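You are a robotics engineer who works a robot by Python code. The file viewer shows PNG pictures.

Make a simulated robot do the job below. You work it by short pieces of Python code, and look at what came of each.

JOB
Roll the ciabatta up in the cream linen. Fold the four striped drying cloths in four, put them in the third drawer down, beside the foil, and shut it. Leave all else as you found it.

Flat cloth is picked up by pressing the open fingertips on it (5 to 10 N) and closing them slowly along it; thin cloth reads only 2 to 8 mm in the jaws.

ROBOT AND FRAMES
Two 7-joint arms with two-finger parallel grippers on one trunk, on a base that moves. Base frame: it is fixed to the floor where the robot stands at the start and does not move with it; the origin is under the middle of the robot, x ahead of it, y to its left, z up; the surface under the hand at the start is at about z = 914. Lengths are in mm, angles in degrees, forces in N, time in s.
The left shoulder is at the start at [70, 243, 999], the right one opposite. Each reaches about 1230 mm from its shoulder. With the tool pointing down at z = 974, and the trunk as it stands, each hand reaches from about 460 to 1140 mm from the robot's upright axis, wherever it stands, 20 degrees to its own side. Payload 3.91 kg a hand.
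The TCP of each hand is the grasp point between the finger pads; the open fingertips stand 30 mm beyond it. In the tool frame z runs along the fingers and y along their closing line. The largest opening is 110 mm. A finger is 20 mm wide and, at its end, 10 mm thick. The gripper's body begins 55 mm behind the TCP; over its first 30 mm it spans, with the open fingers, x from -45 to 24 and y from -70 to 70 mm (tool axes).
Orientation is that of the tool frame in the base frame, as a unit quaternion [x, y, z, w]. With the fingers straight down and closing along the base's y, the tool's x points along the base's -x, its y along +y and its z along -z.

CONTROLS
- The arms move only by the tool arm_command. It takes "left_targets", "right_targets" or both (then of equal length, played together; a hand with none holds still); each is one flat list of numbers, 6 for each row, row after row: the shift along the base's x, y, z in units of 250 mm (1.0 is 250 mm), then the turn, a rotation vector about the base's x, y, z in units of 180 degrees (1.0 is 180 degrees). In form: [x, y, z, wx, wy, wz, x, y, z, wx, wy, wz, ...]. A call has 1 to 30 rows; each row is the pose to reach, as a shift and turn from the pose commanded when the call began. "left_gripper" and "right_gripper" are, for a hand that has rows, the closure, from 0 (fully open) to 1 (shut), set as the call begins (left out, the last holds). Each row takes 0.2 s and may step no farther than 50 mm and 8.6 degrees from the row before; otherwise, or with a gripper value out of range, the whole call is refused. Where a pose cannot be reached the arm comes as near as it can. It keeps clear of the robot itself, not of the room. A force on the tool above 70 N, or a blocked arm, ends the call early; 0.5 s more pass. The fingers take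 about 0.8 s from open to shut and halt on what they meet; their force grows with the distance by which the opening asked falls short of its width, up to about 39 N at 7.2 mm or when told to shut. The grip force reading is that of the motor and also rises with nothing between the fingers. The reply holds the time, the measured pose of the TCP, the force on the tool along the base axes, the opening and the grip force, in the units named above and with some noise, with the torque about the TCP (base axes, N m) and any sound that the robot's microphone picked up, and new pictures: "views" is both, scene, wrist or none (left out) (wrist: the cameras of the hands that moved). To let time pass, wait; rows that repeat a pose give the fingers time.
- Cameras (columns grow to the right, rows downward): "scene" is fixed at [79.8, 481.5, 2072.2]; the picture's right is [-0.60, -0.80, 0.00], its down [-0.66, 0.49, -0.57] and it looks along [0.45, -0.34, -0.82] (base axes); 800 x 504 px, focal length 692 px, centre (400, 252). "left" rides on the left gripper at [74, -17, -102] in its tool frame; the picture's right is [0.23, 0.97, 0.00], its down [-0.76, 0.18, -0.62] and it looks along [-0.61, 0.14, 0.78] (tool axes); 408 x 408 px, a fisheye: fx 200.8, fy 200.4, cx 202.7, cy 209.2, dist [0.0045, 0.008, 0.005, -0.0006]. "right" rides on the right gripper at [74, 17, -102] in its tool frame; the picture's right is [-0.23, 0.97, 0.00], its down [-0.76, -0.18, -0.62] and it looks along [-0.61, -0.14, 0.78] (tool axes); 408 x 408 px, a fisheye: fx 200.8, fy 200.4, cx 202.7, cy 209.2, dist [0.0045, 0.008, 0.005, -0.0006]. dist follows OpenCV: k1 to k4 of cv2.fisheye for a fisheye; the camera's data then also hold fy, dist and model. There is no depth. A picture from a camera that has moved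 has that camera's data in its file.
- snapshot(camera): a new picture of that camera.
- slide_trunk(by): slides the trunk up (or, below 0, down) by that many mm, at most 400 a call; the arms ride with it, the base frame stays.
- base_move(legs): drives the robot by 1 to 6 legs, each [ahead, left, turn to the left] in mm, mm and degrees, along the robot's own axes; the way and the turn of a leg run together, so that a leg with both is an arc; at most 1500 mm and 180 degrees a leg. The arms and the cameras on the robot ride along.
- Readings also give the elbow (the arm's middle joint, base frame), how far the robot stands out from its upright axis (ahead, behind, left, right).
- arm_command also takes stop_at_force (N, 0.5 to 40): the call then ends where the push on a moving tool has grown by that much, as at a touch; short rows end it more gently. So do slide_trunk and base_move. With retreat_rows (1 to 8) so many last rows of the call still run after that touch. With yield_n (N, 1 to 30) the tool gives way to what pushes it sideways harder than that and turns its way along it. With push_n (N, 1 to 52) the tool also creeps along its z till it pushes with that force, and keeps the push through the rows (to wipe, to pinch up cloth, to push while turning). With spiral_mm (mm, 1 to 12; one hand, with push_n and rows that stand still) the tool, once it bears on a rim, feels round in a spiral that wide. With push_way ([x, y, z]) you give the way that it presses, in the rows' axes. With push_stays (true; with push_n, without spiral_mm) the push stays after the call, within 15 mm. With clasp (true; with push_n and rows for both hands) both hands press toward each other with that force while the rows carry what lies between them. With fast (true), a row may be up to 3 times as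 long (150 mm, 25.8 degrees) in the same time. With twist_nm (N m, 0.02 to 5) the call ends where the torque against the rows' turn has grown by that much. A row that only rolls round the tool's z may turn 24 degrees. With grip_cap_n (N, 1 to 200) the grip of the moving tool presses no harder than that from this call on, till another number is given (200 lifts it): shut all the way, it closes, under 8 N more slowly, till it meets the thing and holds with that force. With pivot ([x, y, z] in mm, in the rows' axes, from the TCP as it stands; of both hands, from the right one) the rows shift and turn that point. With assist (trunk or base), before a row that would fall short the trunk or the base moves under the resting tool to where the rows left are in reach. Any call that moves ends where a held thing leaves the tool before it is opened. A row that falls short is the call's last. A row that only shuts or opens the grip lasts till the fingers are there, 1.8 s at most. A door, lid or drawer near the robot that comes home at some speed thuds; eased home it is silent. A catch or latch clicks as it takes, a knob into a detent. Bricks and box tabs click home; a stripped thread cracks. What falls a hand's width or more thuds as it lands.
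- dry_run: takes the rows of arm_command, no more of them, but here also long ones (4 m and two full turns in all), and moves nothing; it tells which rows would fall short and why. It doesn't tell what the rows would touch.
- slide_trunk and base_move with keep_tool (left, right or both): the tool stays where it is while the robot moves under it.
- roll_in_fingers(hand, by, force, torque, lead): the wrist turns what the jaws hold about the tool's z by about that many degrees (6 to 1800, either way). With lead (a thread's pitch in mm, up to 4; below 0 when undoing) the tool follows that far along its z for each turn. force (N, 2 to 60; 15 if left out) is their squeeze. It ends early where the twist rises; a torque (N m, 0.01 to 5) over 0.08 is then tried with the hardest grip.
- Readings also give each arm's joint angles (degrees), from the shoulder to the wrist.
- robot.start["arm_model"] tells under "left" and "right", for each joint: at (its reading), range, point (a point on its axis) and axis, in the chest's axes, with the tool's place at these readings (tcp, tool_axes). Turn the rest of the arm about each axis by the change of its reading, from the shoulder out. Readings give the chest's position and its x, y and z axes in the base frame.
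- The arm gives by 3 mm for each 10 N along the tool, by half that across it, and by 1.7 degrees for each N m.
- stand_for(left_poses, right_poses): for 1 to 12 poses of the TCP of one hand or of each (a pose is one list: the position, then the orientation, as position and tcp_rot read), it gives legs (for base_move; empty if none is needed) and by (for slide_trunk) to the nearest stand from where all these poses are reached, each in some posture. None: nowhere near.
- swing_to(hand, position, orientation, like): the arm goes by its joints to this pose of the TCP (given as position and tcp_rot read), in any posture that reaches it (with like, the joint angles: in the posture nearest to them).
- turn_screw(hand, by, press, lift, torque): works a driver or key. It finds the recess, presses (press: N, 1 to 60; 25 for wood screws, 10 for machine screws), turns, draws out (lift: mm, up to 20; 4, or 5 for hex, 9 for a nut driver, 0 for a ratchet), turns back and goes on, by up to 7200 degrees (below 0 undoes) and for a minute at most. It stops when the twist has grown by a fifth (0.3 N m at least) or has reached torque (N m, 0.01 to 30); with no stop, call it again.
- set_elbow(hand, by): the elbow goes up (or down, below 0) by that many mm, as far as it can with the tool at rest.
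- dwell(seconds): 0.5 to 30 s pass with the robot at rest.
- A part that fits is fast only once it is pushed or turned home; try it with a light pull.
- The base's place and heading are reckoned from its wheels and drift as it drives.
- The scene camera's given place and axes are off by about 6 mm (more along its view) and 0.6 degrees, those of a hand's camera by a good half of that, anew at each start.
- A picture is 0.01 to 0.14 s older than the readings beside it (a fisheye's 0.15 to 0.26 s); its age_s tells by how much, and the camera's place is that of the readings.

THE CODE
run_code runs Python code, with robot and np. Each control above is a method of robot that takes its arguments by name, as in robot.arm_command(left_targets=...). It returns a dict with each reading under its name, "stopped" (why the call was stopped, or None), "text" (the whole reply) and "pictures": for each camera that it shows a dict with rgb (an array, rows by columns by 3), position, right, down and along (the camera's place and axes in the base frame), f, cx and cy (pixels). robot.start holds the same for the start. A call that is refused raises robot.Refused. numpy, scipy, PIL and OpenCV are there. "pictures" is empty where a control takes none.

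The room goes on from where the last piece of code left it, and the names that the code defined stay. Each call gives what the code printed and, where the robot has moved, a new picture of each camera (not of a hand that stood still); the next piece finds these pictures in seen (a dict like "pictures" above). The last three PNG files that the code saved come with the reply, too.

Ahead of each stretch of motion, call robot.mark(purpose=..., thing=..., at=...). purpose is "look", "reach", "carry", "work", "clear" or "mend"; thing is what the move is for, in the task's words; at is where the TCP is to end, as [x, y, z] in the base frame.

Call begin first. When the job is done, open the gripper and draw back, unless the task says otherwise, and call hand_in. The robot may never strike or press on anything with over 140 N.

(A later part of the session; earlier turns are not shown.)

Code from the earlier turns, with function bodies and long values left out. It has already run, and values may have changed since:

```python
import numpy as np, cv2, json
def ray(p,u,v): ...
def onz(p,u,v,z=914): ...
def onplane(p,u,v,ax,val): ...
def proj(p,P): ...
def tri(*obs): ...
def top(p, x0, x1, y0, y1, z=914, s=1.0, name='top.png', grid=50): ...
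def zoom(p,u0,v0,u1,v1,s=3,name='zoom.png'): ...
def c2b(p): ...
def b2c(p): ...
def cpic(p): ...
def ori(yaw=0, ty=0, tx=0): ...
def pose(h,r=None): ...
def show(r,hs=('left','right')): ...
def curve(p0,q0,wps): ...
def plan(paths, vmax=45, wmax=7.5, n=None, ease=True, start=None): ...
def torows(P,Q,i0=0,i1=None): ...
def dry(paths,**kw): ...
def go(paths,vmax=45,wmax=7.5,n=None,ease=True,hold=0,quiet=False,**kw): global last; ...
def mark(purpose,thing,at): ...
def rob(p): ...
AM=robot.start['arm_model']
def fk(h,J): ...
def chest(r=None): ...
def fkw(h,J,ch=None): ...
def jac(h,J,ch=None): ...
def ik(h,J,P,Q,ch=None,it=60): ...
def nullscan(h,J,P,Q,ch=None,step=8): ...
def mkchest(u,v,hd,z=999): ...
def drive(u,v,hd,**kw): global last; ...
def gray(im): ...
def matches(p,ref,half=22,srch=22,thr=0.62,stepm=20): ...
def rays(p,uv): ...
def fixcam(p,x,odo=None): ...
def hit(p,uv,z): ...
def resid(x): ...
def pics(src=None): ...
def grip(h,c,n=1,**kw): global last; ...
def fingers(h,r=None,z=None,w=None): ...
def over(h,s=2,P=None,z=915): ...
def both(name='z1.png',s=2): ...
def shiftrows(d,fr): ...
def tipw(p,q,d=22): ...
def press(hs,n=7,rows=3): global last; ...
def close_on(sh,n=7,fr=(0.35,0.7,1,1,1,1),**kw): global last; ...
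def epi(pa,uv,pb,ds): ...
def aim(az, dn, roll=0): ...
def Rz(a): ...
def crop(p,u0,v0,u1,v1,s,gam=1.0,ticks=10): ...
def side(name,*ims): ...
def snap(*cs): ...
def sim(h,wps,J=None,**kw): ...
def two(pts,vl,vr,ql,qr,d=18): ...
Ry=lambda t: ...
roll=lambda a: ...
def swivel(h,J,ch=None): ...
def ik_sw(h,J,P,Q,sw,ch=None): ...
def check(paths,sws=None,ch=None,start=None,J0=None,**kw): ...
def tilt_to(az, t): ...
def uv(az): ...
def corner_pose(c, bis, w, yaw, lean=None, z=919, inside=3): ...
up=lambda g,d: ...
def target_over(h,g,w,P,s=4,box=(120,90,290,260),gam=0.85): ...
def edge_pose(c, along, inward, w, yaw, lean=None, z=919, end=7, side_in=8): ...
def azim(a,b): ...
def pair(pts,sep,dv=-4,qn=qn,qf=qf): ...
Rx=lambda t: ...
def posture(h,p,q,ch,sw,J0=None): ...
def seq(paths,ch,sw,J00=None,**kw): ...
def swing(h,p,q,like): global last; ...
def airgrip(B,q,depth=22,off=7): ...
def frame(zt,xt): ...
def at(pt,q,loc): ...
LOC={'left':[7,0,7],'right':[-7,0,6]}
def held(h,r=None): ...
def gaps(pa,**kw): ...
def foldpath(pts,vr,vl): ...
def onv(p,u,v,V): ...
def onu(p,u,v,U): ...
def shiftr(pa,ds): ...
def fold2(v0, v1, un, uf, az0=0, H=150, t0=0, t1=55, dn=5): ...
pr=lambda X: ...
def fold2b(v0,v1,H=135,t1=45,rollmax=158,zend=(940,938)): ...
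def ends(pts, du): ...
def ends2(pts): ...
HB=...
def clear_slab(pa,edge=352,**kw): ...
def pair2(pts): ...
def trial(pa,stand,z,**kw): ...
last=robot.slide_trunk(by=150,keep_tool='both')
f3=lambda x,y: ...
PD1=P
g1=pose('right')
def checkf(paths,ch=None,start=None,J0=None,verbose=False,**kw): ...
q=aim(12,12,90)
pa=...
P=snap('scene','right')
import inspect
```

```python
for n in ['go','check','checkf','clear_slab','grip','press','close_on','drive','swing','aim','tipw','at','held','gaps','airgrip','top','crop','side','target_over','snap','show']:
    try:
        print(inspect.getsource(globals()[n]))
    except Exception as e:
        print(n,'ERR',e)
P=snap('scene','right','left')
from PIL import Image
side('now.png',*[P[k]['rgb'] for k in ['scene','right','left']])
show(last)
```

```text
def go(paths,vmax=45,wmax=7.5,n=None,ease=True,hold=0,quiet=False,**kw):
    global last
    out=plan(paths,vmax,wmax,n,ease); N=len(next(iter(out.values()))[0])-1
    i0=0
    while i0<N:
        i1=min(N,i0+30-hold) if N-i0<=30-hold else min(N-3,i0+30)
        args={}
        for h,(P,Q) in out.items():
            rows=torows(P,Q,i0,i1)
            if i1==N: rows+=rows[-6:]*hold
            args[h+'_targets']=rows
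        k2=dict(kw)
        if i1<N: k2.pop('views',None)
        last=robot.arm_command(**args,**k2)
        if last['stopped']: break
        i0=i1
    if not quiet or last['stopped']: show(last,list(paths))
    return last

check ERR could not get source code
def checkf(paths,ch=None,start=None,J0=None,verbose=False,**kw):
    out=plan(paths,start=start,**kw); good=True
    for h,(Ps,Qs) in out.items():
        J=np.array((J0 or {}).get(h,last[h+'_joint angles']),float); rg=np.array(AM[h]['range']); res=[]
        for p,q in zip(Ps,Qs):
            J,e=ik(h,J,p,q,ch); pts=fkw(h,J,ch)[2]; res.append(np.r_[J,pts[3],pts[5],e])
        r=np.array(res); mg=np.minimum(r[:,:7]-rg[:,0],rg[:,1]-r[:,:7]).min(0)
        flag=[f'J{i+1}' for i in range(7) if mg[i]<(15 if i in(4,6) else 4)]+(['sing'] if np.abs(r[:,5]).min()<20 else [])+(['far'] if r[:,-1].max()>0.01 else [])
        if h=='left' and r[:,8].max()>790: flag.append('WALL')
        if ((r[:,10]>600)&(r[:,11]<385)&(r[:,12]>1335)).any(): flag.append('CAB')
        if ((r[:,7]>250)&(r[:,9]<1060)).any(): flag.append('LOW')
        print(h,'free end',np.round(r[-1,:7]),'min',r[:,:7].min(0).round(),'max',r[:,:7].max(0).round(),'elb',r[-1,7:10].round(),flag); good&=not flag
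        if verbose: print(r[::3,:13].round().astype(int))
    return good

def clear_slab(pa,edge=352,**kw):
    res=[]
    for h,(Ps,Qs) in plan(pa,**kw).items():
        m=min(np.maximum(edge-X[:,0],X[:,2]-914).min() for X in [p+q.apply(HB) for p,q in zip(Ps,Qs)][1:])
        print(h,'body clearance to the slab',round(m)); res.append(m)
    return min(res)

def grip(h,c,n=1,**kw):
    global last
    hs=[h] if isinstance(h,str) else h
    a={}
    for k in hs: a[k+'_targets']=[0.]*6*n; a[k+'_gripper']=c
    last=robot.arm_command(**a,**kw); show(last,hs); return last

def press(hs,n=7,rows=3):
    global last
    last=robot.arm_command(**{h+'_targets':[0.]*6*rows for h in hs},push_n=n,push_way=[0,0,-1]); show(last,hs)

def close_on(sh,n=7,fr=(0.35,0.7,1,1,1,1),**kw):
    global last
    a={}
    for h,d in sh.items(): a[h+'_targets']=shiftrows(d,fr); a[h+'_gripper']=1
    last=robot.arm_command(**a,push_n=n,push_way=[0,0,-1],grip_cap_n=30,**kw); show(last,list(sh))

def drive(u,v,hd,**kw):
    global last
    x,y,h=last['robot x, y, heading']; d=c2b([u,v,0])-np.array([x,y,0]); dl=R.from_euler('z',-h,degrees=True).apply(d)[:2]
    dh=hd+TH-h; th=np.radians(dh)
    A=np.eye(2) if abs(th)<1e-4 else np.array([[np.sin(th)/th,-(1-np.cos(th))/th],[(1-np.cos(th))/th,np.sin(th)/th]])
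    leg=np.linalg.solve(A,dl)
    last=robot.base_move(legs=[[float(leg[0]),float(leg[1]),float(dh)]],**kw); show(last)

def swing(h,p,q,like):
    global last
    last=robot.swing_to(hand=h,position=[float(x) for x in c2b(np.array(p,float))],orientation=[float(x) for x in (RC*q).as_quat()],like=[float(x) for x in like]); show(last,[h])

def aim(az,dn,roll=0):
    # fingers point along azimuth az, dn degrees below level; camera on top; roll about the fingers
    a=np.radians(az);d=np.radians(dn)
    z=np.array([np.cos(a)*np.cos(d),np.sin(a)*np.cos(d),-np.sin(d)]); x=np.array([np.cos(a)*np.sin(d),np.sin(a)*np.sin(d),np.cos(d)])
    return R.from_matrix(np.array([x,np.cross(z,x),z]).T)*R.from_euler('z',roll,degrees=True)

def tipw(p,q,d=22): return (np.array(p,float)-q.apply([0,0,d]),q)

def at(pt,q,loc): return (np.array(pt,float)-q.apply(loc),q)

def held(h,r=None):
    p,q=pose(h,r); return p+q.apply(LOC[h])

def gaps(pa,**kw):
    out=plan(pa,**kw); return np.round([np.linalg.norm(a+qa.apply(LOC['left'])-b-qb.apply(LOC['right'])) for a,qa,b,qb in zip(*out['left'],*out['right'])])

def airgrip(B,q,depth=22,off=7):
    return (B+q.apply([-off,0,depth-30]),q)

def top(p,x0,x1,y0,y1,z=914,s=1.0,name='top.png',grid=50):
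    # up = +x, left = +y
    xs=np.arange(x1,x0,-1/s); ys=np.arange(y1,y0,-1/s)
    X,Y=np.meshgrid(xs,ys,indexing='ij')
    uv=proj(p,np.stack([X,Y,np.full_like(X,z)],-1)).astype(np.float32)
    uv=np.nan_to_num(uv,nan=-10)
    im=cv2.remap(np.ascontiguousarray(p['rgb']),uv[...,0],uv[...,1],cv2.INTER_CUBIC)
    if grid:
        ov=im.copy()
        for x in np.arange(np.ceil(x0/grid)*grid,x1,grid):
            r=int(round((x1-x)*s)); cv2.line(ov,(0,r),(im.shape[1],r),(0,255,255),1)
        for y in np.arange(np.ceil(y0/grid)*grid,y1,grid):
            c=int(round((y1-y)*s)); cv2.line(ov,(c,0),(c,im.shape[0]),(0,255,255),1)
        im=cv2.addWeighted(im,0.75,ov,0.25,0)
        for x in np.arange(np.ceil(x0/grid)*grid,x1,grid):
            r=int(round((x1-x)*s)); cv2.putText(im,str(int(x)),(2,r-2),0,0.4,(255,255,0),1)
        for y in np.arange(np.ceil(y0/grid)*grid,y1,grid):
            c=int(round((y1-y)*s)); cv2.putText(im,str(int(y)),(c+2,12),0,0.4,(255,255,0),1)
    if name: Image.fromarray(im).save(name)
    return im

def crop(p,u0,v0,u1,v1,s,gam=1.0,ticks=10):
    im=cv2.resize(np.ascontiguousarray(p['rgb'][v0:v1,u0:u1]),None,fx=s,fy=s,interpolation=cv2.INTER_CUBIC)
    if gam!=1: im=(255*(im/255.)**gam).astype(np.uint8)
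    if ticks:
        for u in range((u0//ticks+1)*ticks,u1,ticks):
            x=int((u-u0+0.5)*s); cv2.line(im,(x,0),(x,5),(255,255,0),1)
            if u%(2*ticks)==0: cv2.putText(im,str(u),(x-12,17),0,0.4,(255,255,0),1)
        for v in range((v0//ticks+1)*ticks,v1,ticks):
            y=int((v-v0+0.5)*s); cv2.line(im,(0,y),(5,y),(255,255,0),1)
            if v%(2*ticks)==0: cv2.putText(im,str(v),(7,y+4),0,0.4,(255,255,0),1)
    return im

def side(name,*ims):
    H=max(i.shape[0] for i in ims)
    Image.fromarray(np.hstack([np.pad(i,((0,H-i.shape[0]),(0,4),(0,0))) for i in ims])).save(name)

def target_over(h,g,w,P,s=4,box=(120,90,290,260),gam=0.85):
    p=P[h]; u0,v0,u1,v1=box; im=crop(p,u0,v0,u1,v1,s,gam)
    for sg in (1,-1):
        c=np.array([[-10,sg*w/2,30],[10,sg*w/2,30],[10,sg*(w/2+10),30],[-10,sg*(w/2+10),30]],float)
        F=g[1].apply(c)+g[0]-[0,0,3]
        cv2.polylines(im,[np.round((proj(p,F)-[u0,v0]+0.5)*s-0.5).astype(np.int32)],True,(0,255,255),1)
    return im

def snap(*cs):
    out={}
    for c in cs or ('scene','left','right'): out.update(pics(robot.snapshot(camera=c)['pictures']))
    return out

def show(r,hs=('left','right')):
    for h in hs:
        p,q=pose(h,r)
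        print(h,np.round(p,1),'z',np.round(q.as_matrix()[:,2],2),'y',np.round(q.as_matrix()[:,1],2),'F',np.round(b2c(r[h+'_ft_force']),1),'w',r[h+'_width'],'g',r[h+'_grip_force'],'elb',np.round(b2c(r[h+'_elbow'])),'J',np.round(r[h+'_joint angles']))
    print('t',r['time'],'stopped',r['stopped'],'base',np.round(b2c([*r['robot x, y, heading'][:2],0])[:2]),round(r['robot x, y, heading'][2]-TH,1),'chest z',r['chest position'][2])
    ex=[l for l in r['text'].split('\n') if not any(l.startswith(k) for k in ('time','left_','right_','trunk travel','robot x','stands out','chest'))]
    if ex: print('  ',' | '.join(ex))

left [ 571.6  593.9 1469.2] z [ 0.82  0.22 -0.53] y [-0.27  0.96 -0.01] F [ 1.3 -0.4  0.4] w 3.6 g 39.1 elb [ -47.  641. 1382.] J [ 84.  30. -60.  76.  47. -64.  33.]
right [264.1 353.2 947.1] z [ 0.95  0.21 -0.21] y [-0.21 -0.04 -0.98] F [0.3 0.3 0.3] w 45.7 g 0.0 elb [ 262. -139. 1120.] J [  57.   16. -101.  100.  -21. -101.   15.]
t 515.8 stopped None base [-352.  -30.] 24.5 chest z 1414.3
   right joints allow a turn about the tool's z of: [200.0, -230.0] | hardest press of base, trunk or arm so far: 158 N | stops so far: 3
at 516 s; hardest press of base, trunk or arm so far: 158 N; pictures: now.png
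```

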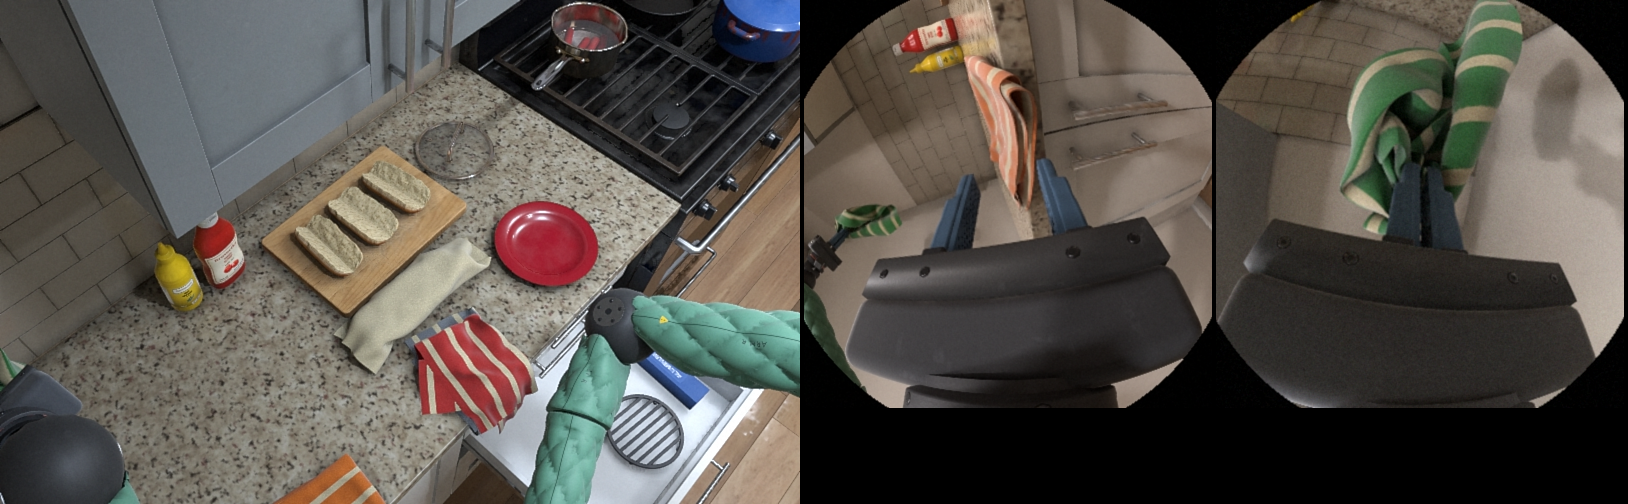

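```python
p=P['right']
im=crop(p,130,30,290,260,5,0.8)
# overlay the counter edge and some reference points
def ov(im,p,pts,box,s,col=(0,255,255),lab=None):
    uv=(proj(p,np.array(pts,float))-[box[0],box[1]]+0.5)*s-0.5
    for i,(x,y) in enumerate(uv):
        if np.isfinite(x):
            cv2.circle(im,(int(x),int(y)),2,col,-1)
            if lab: cv2.putText(im,str(lab[i]),(int(x)+3,int(y)-3),0,0.35,col,1)
    return im
vs=np.arange(250,520,25)
ov(im,p,[[360-(v-250)*7/310,v,914] for v in vs],(130,30),5,lab=vs)
ov(im,p,[[360-(v-250)*7/310,v,886] for v in vs],(130,30),5,col=(255,0,255))
Image.fromarray(im).save('a.png')
print(p['position'] if 'position' in p else p.keys())
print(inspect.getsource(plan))
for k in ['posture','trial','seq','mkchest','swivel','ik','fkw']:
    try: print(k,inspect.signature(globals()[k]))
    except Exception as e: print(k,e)
```

```text
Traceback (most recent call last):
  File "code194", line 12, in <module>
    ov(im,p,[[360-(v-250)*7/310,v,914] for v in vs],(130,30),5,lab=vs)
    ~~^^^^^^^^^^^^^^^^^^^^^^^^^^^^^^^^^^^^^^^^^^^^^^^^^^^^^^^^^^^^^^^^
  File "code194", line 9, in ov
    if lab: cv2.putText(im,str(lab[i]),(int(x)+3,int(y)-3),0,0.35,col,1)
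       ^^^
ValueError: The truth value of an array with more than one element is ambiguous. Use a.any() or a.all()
at 516 s; hardest press of base, trunk or arm so far: 158 N; pictures: none, as the robot has not moved
```

```python
def ov(im,p,pts,box,s,col=(0,255,255),lab=None):
    uv=(proj(p,np.array(pts,float))-[box[0],box[1]]+0.5)*s-0.5
    for i,(x,y) in enumerate(uv):
        if np.isfinite(x):
            cv2.circle(im,(int(x),int(y)),2,col,-1)
            if lab is not None: cv2.putText(im,str(lab[i]),(int(x)+3,int(y)-3),0,0.35,col,1)
    return im
im=crop(p,130,30,290,260,5,0.8)
ov(im,p,[[360-(v-250)*7/310,v,914] for v in vs],(130,30),5,lab=vs)
ov(im,p,[[360-(v-250)*7/310,v,886] for v in vs],(130,30),5,col=(255,0,255))
Image.fromarray(im).save('a.png')
print(p.keys())
```

```text
dict_keys(['position', 'right', 'down', 'along', 'f', 'cx', 'cy', 'fy', 'dist', 'model', 'age_s', 'rgb'])
at 516 s; hardest press of base, trunk or arm so far: 158 N; pictures: a.png
```

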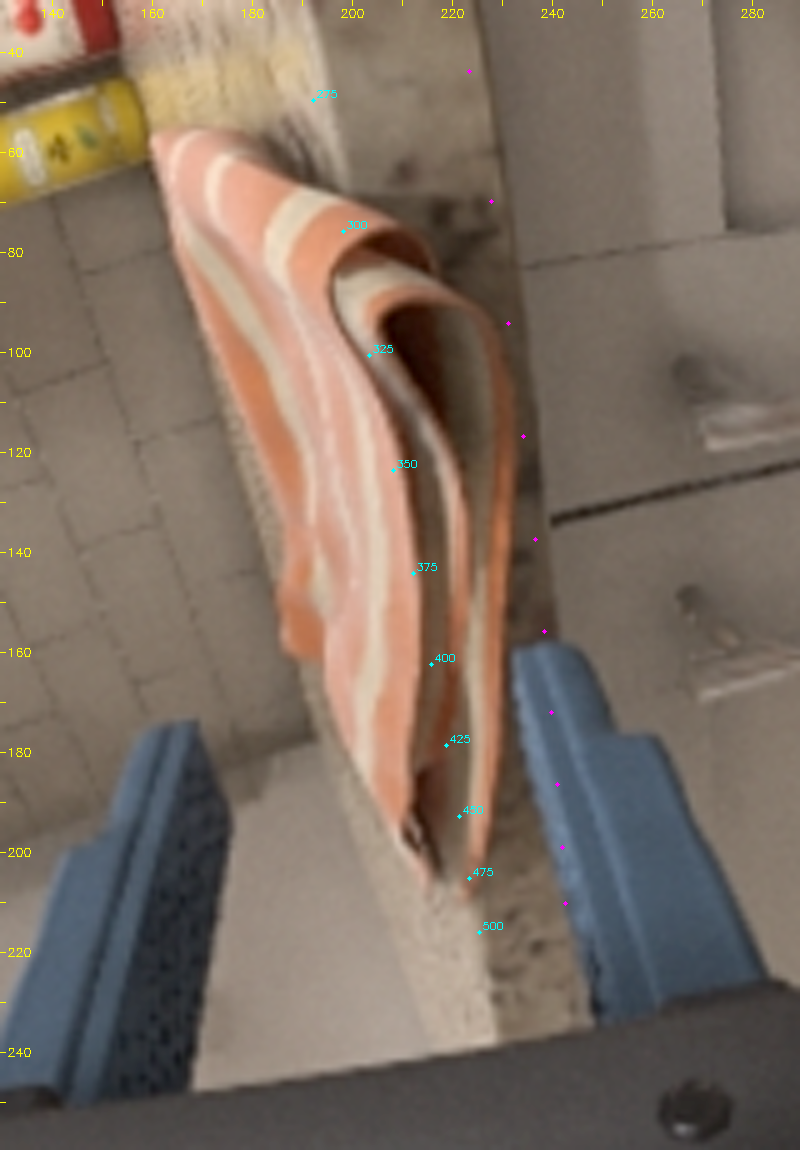

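```python
qa=aim(1.5,3,90)
pa={'right':[tipw((328,368,911),qa,30),tipw((346,368,920),qa,30)]}
checkf(pa); clear_slab(pa,edge=357)
qd0=aim(1.5,25,90); qd1=aim(1.5,60,90)
carry=[tipw((354,368,924),qa,30),tipw((300,360,1000),aim(1.5,15,90),30),tipw((250,100,1000),aim(1.5,25,90),30),tipw((240,-250,850),qd0,30),tipw((340,-368,640),qd0,30),tipw((345,-368,560),aim(1.5,40,90),30),tipw((270,-368,482),qd1,30)]
ch=chest()
checkf({'right':carry},verbose=True)
print(robot.start['arm_model']['right']['range'])
for k in PD1: print(k,PD1[k]['position'])
a=top(PD1['scene'],-50,520,-620,20,z=470,s=1.3,name=None)
b=top(PD1['right'],-50,520,-620,20,z=470,s=1.3,name=None) if 'right' in PD1 else a
side('a.png',a,b)
```

```text
right free end [  55.   11. -101.   86.  -26. -105.   19.] min [  55.   10. -102.   86.  -27. -106.   16.] max [  57.   16. -101.  100.  -21. -100.   20.] elb [ 246.  -92. 1104.] []
right body clearance to the slab 92
right free end [  36.   57. -117.   82.  -18.  -39.   52.] min [  35.   11. -117.   82.  -42. -115.   11.] max [ 57.  74. -94. 137. -14. -39.  60.] elb [ 161. -536. 1145.] ['J6']
[[  57   16 -101  100  -21 -100   16  265 -134 1117   83  314  988]
 [  56   11 -101   86  -25 -104   19  250  -96 1108  134  360  938]
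 [  57   13  -94  100  -16 -110   12  263 -109 1123   88  354 1057]
 [  55   20  -94  111  -14 -114   12  269 -170 1117   65  285 1072]
 [  53   32  -95  125  -14 -115   13  271 -290 1125   52  158 1086]
 [  51   44  -97  134  -15 -111   16  254 -403 1152   49   50 1089]
 [  48   57 -102  137  -21 -104   21  216 -509 1191   45  -56 1061]
 [  44   67 -107  136  -29  -95   28  168 -588 1234   42 -158 1012]
 [  40   73 -110  130  -36  -88   36  136 -626 1260   41 -240  956]
 [  38   73 -112  120  -40  -81   45  126 -634 1260   61 -305  889]
 [  37   69 -112  104  -41  -74   54  135 -614 1229  114 -358  799]
 [  35   63 -112   91  -39  -66   60  148 -577 1181  151 -373  724]
 [  36   59 -114   83  -28  -48   57  160 -549 1158  183 -372  691]
 [  36   57 -117   82  -18  -39   52  161 -536 1145  160 -371  672]]
[[-66.0, 170.0], [-23.0, 147.0], [-147.0, 147.0], [2.0, 144.0], [-164.0, 164.0], [-115.0, 115.0], [-172.0, 172.0]]
scene [ 148.03187674  472.14196581 2075.3789004 ]
right [-141.25640672 -374.12346769  554.38166164]
at 516 s; hardest press of base, trunk or arm so far: 158 N; pictures: a.png
```

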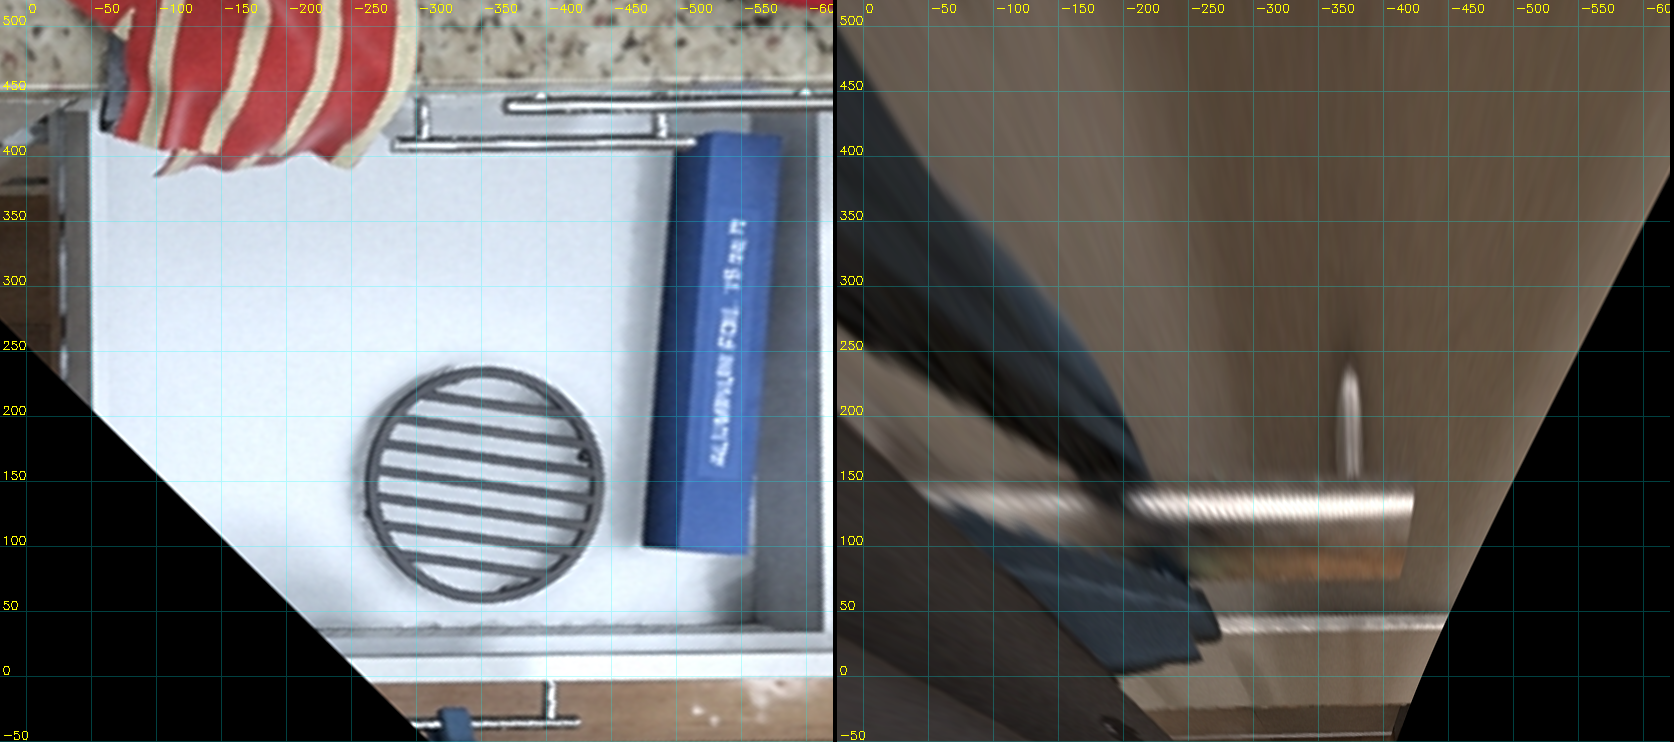

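```python
mark('reach','folded orange drying cloth',tipw((354,368,920),qa,30)[0])
r=go({'right':[tipw((322,368,911),qa,30),tipw((344,368,918),qa,30)]},vmax=25,right_gripper=1-60/110,views='wrist')
P=snap('right'); p=P['right']
im=crop(p,130,30,290,260,4,0.8)
ov(im,p,[[360-(v-250)*7/310,v,914] for v in vs],(130,30),4,lab=vs)
ov(im,p,[[360-(v-250)*7/310,v,886] for v in vs],(130,30),4,col=(255,0,255))
Image.fromarray(im).save('a.png')
```

```text
right [314.1 367.3 919.9] z [ 1.    0.02 -0.05] y [-0.05 -0.01 -1.  ] F [0.4 0.5 0.3] w 59.7 g 0.0 elb [ 242.  -97. 1105.] J [  56.   11. -101.   87.  -27. -106.   19.]
t 517.3 stopped None base [-352.  -30.] 24.5 chest z 1414.6
   right joints allow a turn about the tool's z of: [180.0, -230.0] | hardest press of base, trunk or arm so far: 158 N | stops so far: 3
at 518 s; hardest press of base, trunk or arm so far: 158 N; pictures: scene, right, a.png
```

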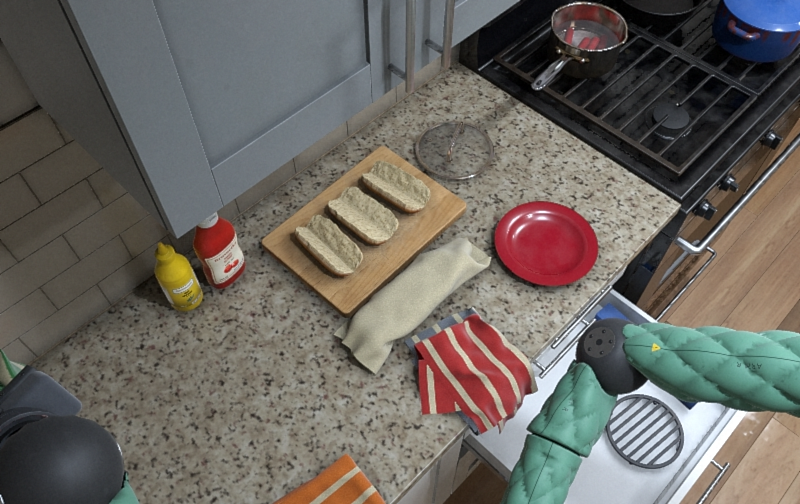

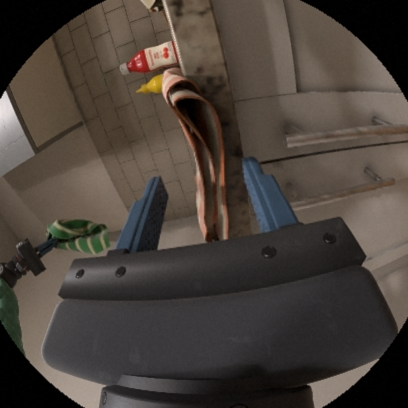

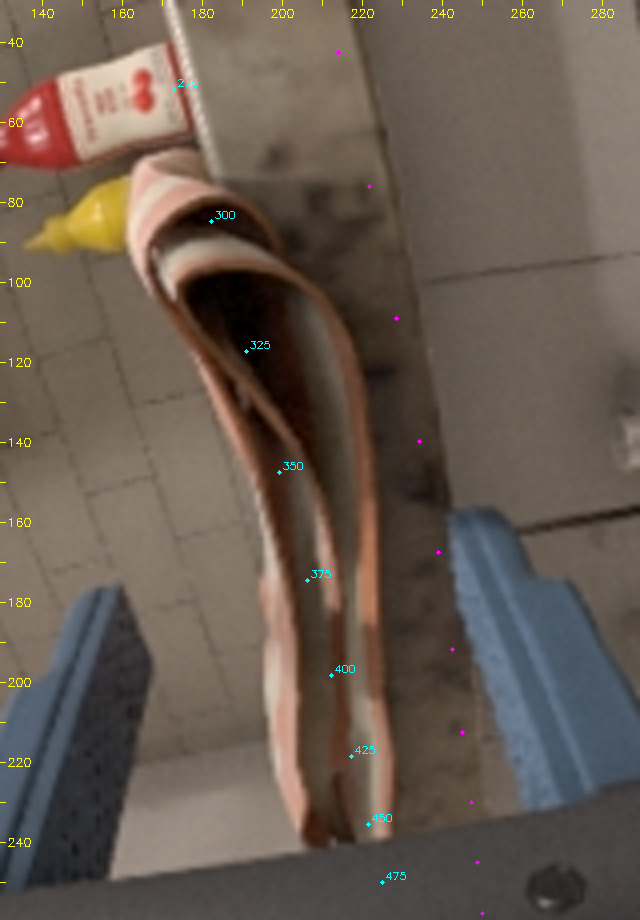

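```python
r=go({'right':[tipw((364,368,922),qa,30)]},vmax=4,ease=False,stop_at_force=3)
p,q=pose('right'); print('tips',p+q.apply([0,0,30]))
P=snap('right'); Image.fromarray(crop(P['right'],130,30,290,260,4,0.8)).save('a.png')
```

```text
right [331.  367.3 922.3] z [ 1.    0.03 -0.05] y [-0.05 -0.01 -1.  ] F [-0.4  0.5  0.5] w 59.7 g 0.1 elb [ 245. -100. 1109.] J [  56.   11. -100.   86.  -26. -105.   19.]
t 520.1 stopped stopped in row 6 (right hand): the force on the tool changed by as much as was asked; the commanded pose now lies on the row's line, as far along as the tool got base [-352.  -30.] 24.5 chest z 1414.6
   right joints allow a turn about the tool's z of: [180.0, -230.0] | hardest press of base, trunk or arm so far: 158 N | stops so far: 3 | stopped in row 6 (right hand): the force on the tool changed by as much as was asked; the commanded pose now lies on the row's line, as far along as the tool got
tips [360.93293907 368.02394673 920.7206484 ]
at 520 s; hardest press of base, trunk or arm so far: 158 N; pictures: scene, right, a.png
```

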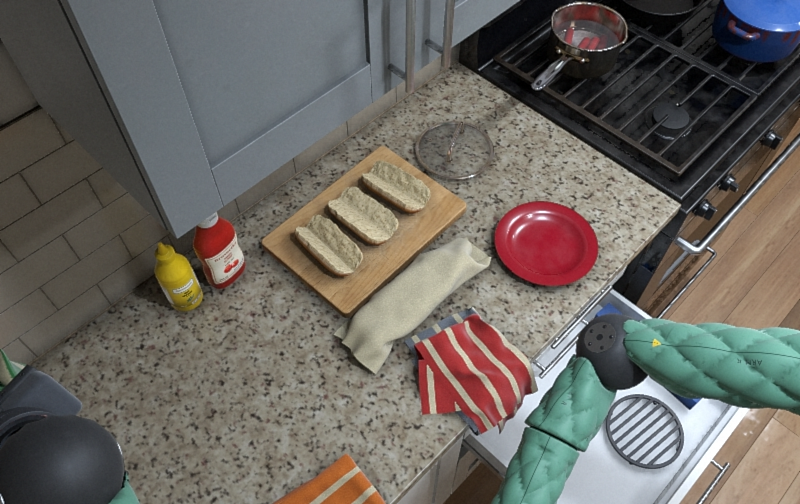

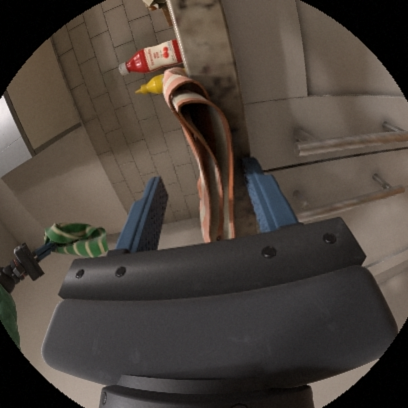

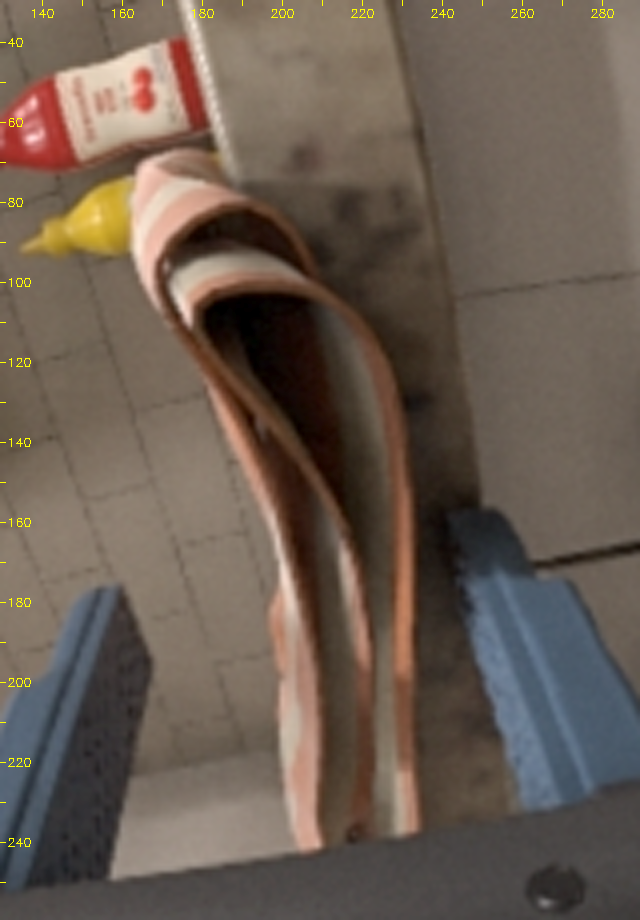

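```python
mark('reach','folded orange drying cloth',tipw((358,368,923),qa,30)[0])
r=go({'right':[tipw((358.5,368,923),qa,30)]},n=1,hold=7,right_gripper=1,grip_cap_n=35,stop_at_force=None) if False else None
last=robot.arm_command(right_targets=shiftrows([-2.5,0,2],(1,1,1,1,1,1,1)),right_gripper=1,grip_cap_n=35); show(last,['right'])
P=snap('right'); Image.fromarray(crop(P['right'],130,30,290,260,4,0.8)).save('a.png')
```

```text
right [328.3 367.9 924.1] z [ 1.    0.03 -0.06] y [-0.06 -0.   -1.  ] F [0.1 0.3 0. ] w 4.1 g 39.1 elb [ 246. -102. 1109.] J [  56.   12. -100.   86.  -26. -105.   19.]
t 522.3 stopped None base [-352.  -30.] 24.5 chest z 1414.6
   right joints allow a turn about the tool's z of: [180.0, -230.0] | hardest press of base, trunk or arm so far: 158 N | stops so far: 3
at 522 s; hardest press of base, trunk or arm so far: 158 N; pictures: scene, right, a.png
```

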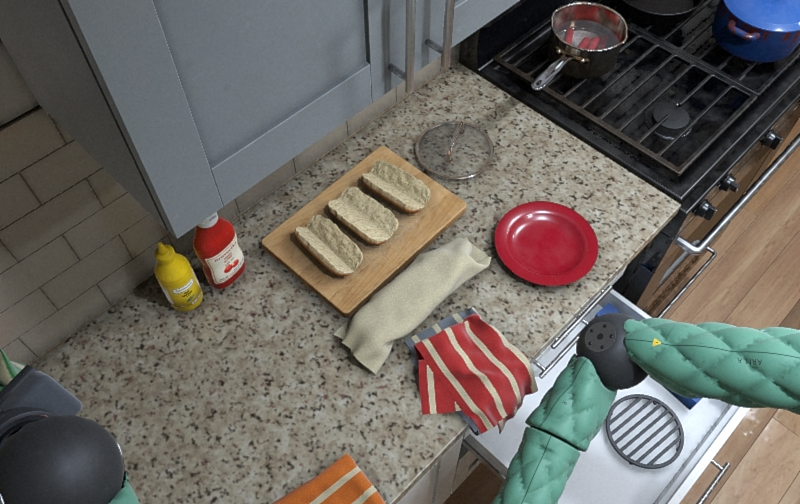

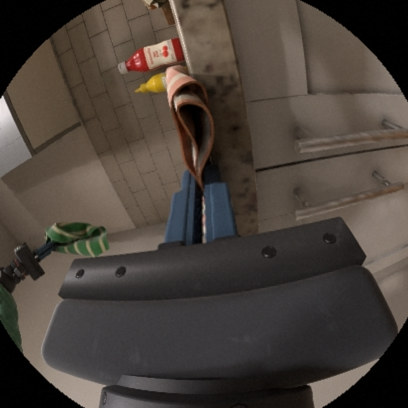

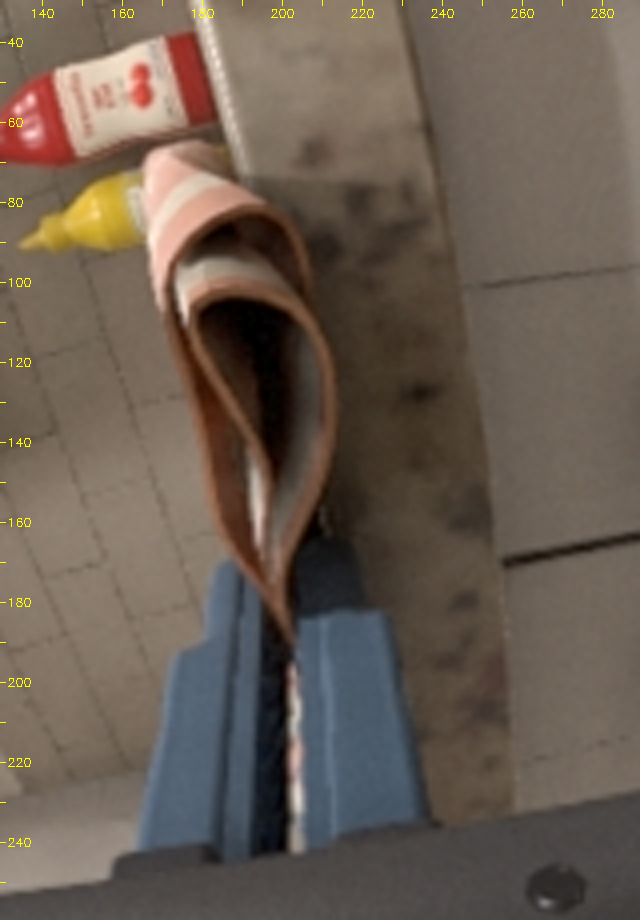

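```python
mark('carry','folded orange drying cloth',tipw((270,-368,482),qd1,30)[0])
r=go({'right':[tipw((345,366,960),aim(1.5,8,90),30)]},vmax=20)
P=snap('right'); Image.fromarray(crop(P['right'],130,30,290,260,4,0.7)).save('a.png')
```

```text
right [315.5 364.8 964.6] z [ 0.99  0.03 -0.13] y [-0.13 -0.   -0.99] F [ 0.   0.3 -0.1] w 4.1 g 39.3 elb [ 257. -111. 1122.] J [  57.   13.  -98.   93.  -22. -107.   15.]
t 523.3 stopped None base [-352.  -30.] 24.5 chest z 1414.5
   right joints allow a turn about the tool's z of: [190.0, -230.0] | hardest press of base, trunk or arm so far: 158 N | stops so far: 3
at 524 s; hardest press of base, trunk or arm so far: 158 N; pictures: scene, right, a.png
```

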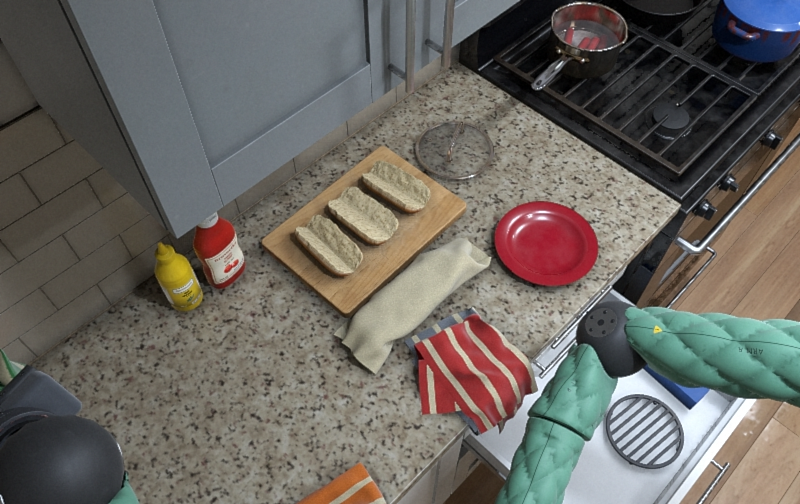

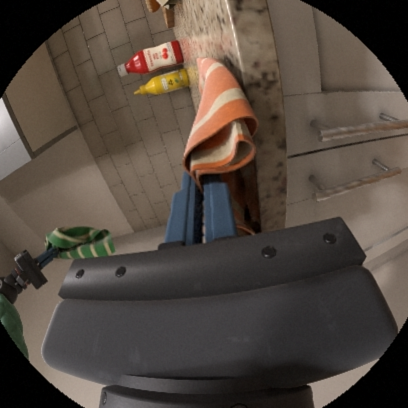

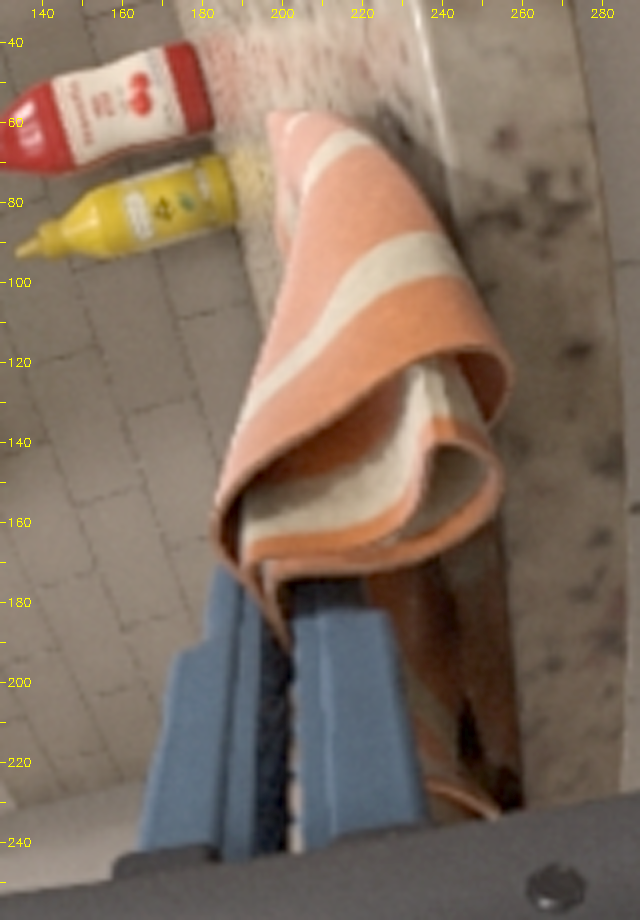

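```python
def avg(c,n=6):
    ps=[snap(c)[c] for i in range(n)]
    o=dict(ps[-1]); o['rgb']=np.mean([x['rgb'].astype(float) for x in ps],0).round().astype(np.uint8); return o
pa_=avg('right')
im=crop(pa_,195,110,285,245,8,0.5)
ov(im,pa_,[[360,v,914] for v in vs],(195,110),8,lab=vs)
Image.fromarray(im).save('a.png')
```

```text
at 524 s; hardest press of base, trunk or arm so far: 158 N; pictures: a.png
```

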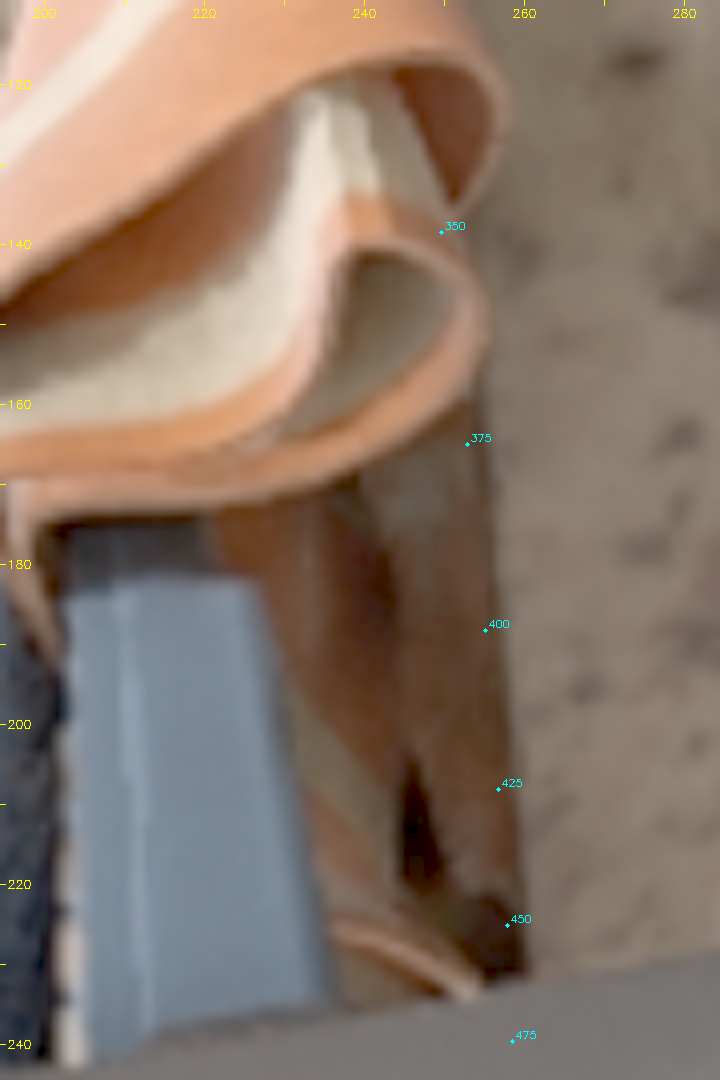

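```python
carry=[tipw((335,355,1060),aim(10,30,90),30),tipw((265,260,1085),aim(18,40,90),30),tipw((235,0,1010),aim(15,45,90),30),tipw((250,-270,850),aim(6,45,90),30),tipw((300,-362,700),aim(1.5,45,90),30)]
checkf({'right':carry},verbose=True); clear_slab({'right':carry},edge=360)
```

```text
right free end [ 29.  76. -97. 109. -24. -54.  40.] min [  29.   13.  -98.   92.  -24. -106.   -1.] max [ 61.  82. -82. 143.  13. -54.  40.] elb [ 104. -650. 1265.] ['J4']
[[  57   13  -98   92  -22 -106   16  260 -105 1119  127  360  990]
 [  60   17  -90  103   -7 -102    7  287 -139 1153  138  337 1119]
 [  60   24  -83  117    8 -102    0  301 -201 1167  122  265 1208]
 [  57   35  -83  132   12 -103    0  292 -309 1169   95  148 1222]
 [  52   49  -85  140    9  -98    3  255 -437 1183   85   34 1192]
 [  46   63  -88  143    4  -87    6  196 -556 1228   84  -74 1151]
 [  40   76  -91  141   -5  -75   13  132 -638 1287   86 -178 1095]
 [  34   82  -95  134  -15  -65   23   96 -671 1322   93 -268 1025]
 [  31   81  -97  122  -21  -58   33   94 -669 1307  113 -331  938]
 [  29   76  -97  109  -24  -54   40  104 -650 1265  144 -366  855]]
right body clearance to the slab 70
at 524 s; hardest press of base, trunk or arm so far: 158 N; pictures: none, as the robot has not moved
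```

```python
carry=[tipw((335,355,1060),aim(10,30,90),30),tipw((255,270,1060),aim(15,35,90),30),tipw((225,10,930),aim(12,38,90),30),tipw((250,-260,790),aim(5,40,90),30),tipw((300,-362,690),aim(1.5,40,90),30)]
ok=checkf({'right':carry},verbose=True); c=clear_slab({'right':carry},edge=360)
if ok and c>30:
    r=go({'right':carry},vmax=36,hold=2)
    P=snap('right','scene')
    side('a.png',crop(P['right'],100,20,340,260,3,0.8),crop(P['scene'],480,280,760,504,3,1))
```

```text
right free end [  32.   73. -104.  107.  -31.  -59.   46.] min [  32.   13. -104.   92.  -31. -106.    3.] max [ 61.  75. -85. 136.   4. -59.  46.] elb [ 116. -637. 1252.] []
[[  57   13  -98   92  -22 -106   16  260 -105 1119  127  360  990]
 [  61   17  -90  104   -7 -103    7  289 -138 1156  138  338 1125]
 [  59   23  -86  116    4 -103    3  294 -189 1156  111  276 1179]
 [  56   32  -87  129    3 -105    4  286 -280 1148   70  171 1176]
 [  51   43  -92  134   -3 -101    8  256 -390 1148   58   69 1122]
 [  45   55  -97  136  -11  -92   14  213 -496 1172   55  -34 1061]
 [  41   65 -100  134  -17  -82   20  167 -580 1217   61 -135 1012]
 [  37   73 -102  128  -23  -73   29  130 -630 1259   74 -233  960]
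 [  34   75 -104  118  -28  -65   38  114 -645 1270   97 -314  895]
 [  32   73 -104  107  -31  -59   46  116 -637 1252  132 -366  831]]
right body clearance to the slab 79
right [ 277.  -362.9  709.4] z [ 0.76  0.02 -0.65] y [-0.65 -0.02 -0.76] F [ 0.   0.  -0.3] w 4.1 g 39.4 elb [ 110. -645. 1253.] J [  32.   74. -103.  108.  -30.  -59.   45.]
t 532.5 stopped None base [-352.  -30.] 24.5 chest z 1415.0
   right joints allow a turn about the tool's z of: [130.0, -230.0] | hardest press of base, trunk or arm so far: 158 N | stops so far: 3
at 534 s; hardest press of base, trunk or arm so far: 158 N; pictures: scene, right, a.png
```

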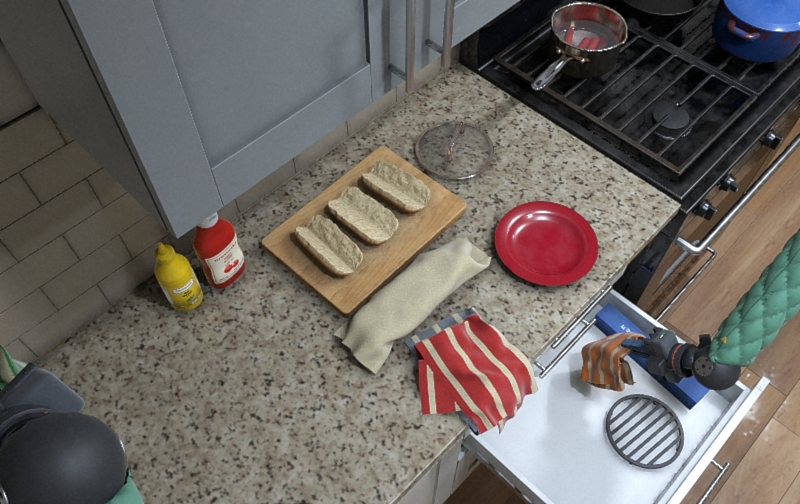

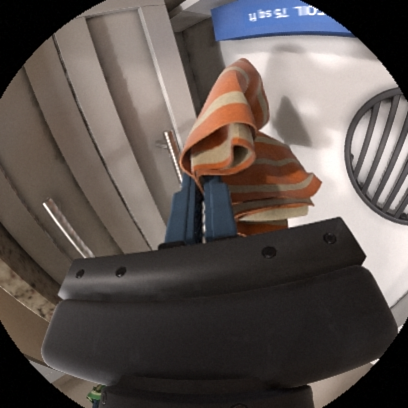

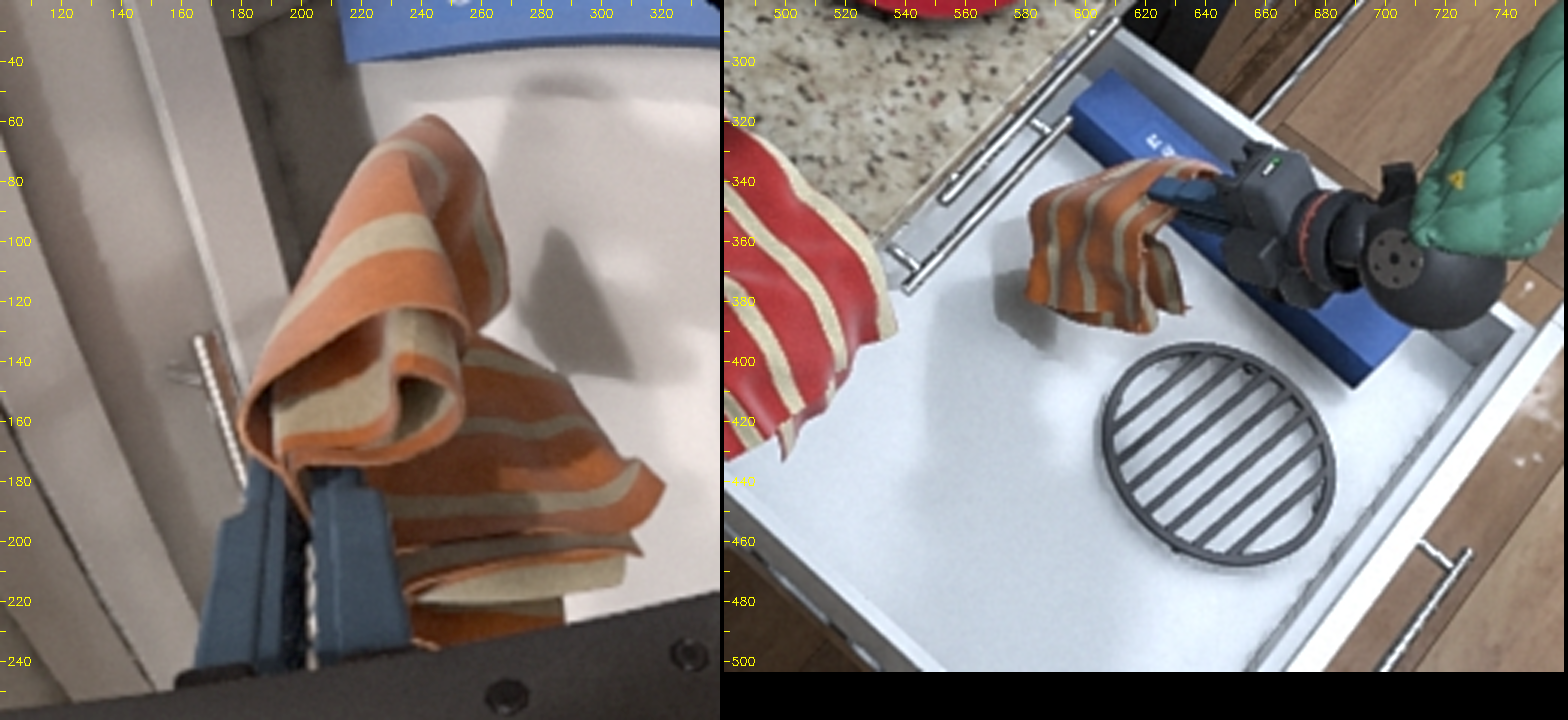

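```python
ps=avg('scene'); pr=avg('right')
a=crop(pr,170,40,340,250,4,0.7); b=crop(ps,565,315,665,410,9,0.7)
for (x,y),col in zip([(320,182),(312,203),(244,58),(262,152),(268,112)],[(255,0,0),(0,255,0),(0,255,255),(255,0,255),(255,255,0)]):
    o,d=pr['position'],ray(pr,x,y)
    d=d[1] if isinstance(d,tuple) else d
    ts=np.arange(60,330,20); pts=o+np.outer(ts,d)
    ov(b,ps,pts,(565,315),9,col=col,lab=ts); cv2.circle(a,(int((x-170+.5)*4),int((y-40+.5)*4)),4,col,1)
    print((x,y),[ (t,tuple(np.round(p_).astype(int).tolist())) for t,p_ in zip(ts[::3].tolist(),pts[::3])])
side('a.png',a,b)
```

```text
(320, 182) [(60, (204, -406, 714)), (120, (219, -374, 666)), (180, (234, -342, 618)), (240, (250, -310, 569)), (300, (265, -277, 521))]
(312, 203) [(60, (204, -401, 718)), (120, (219, -364, 674)), (180, (235, -326, 629)), (240, (250, -289, 585)), (300, (266, -252, 541))]
(244, 58) [(60, (226, -440, 715)), (120, (263, -441, 668)), (180, (300, -443, 621)), (240, (337, -444, 574)), (300, (374, -446, 527))]
(262, 152) [(60, (221, -413, 719)), (120, (253, -387, 675)), (180, (286, -362, 632)), (240, (318, -336, 588)), (300, (350, -311, 544))]
(268, 112) [(60, (221, -424, 714)), (120, (253, -409, 666)), (180, (286, -395, 617)), (240, (318, -380, 569)), (300, (350, -365, 521))]
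at 534 s; hardest press of base, trunk or arm so far: 158 N; pictures: a.png
```

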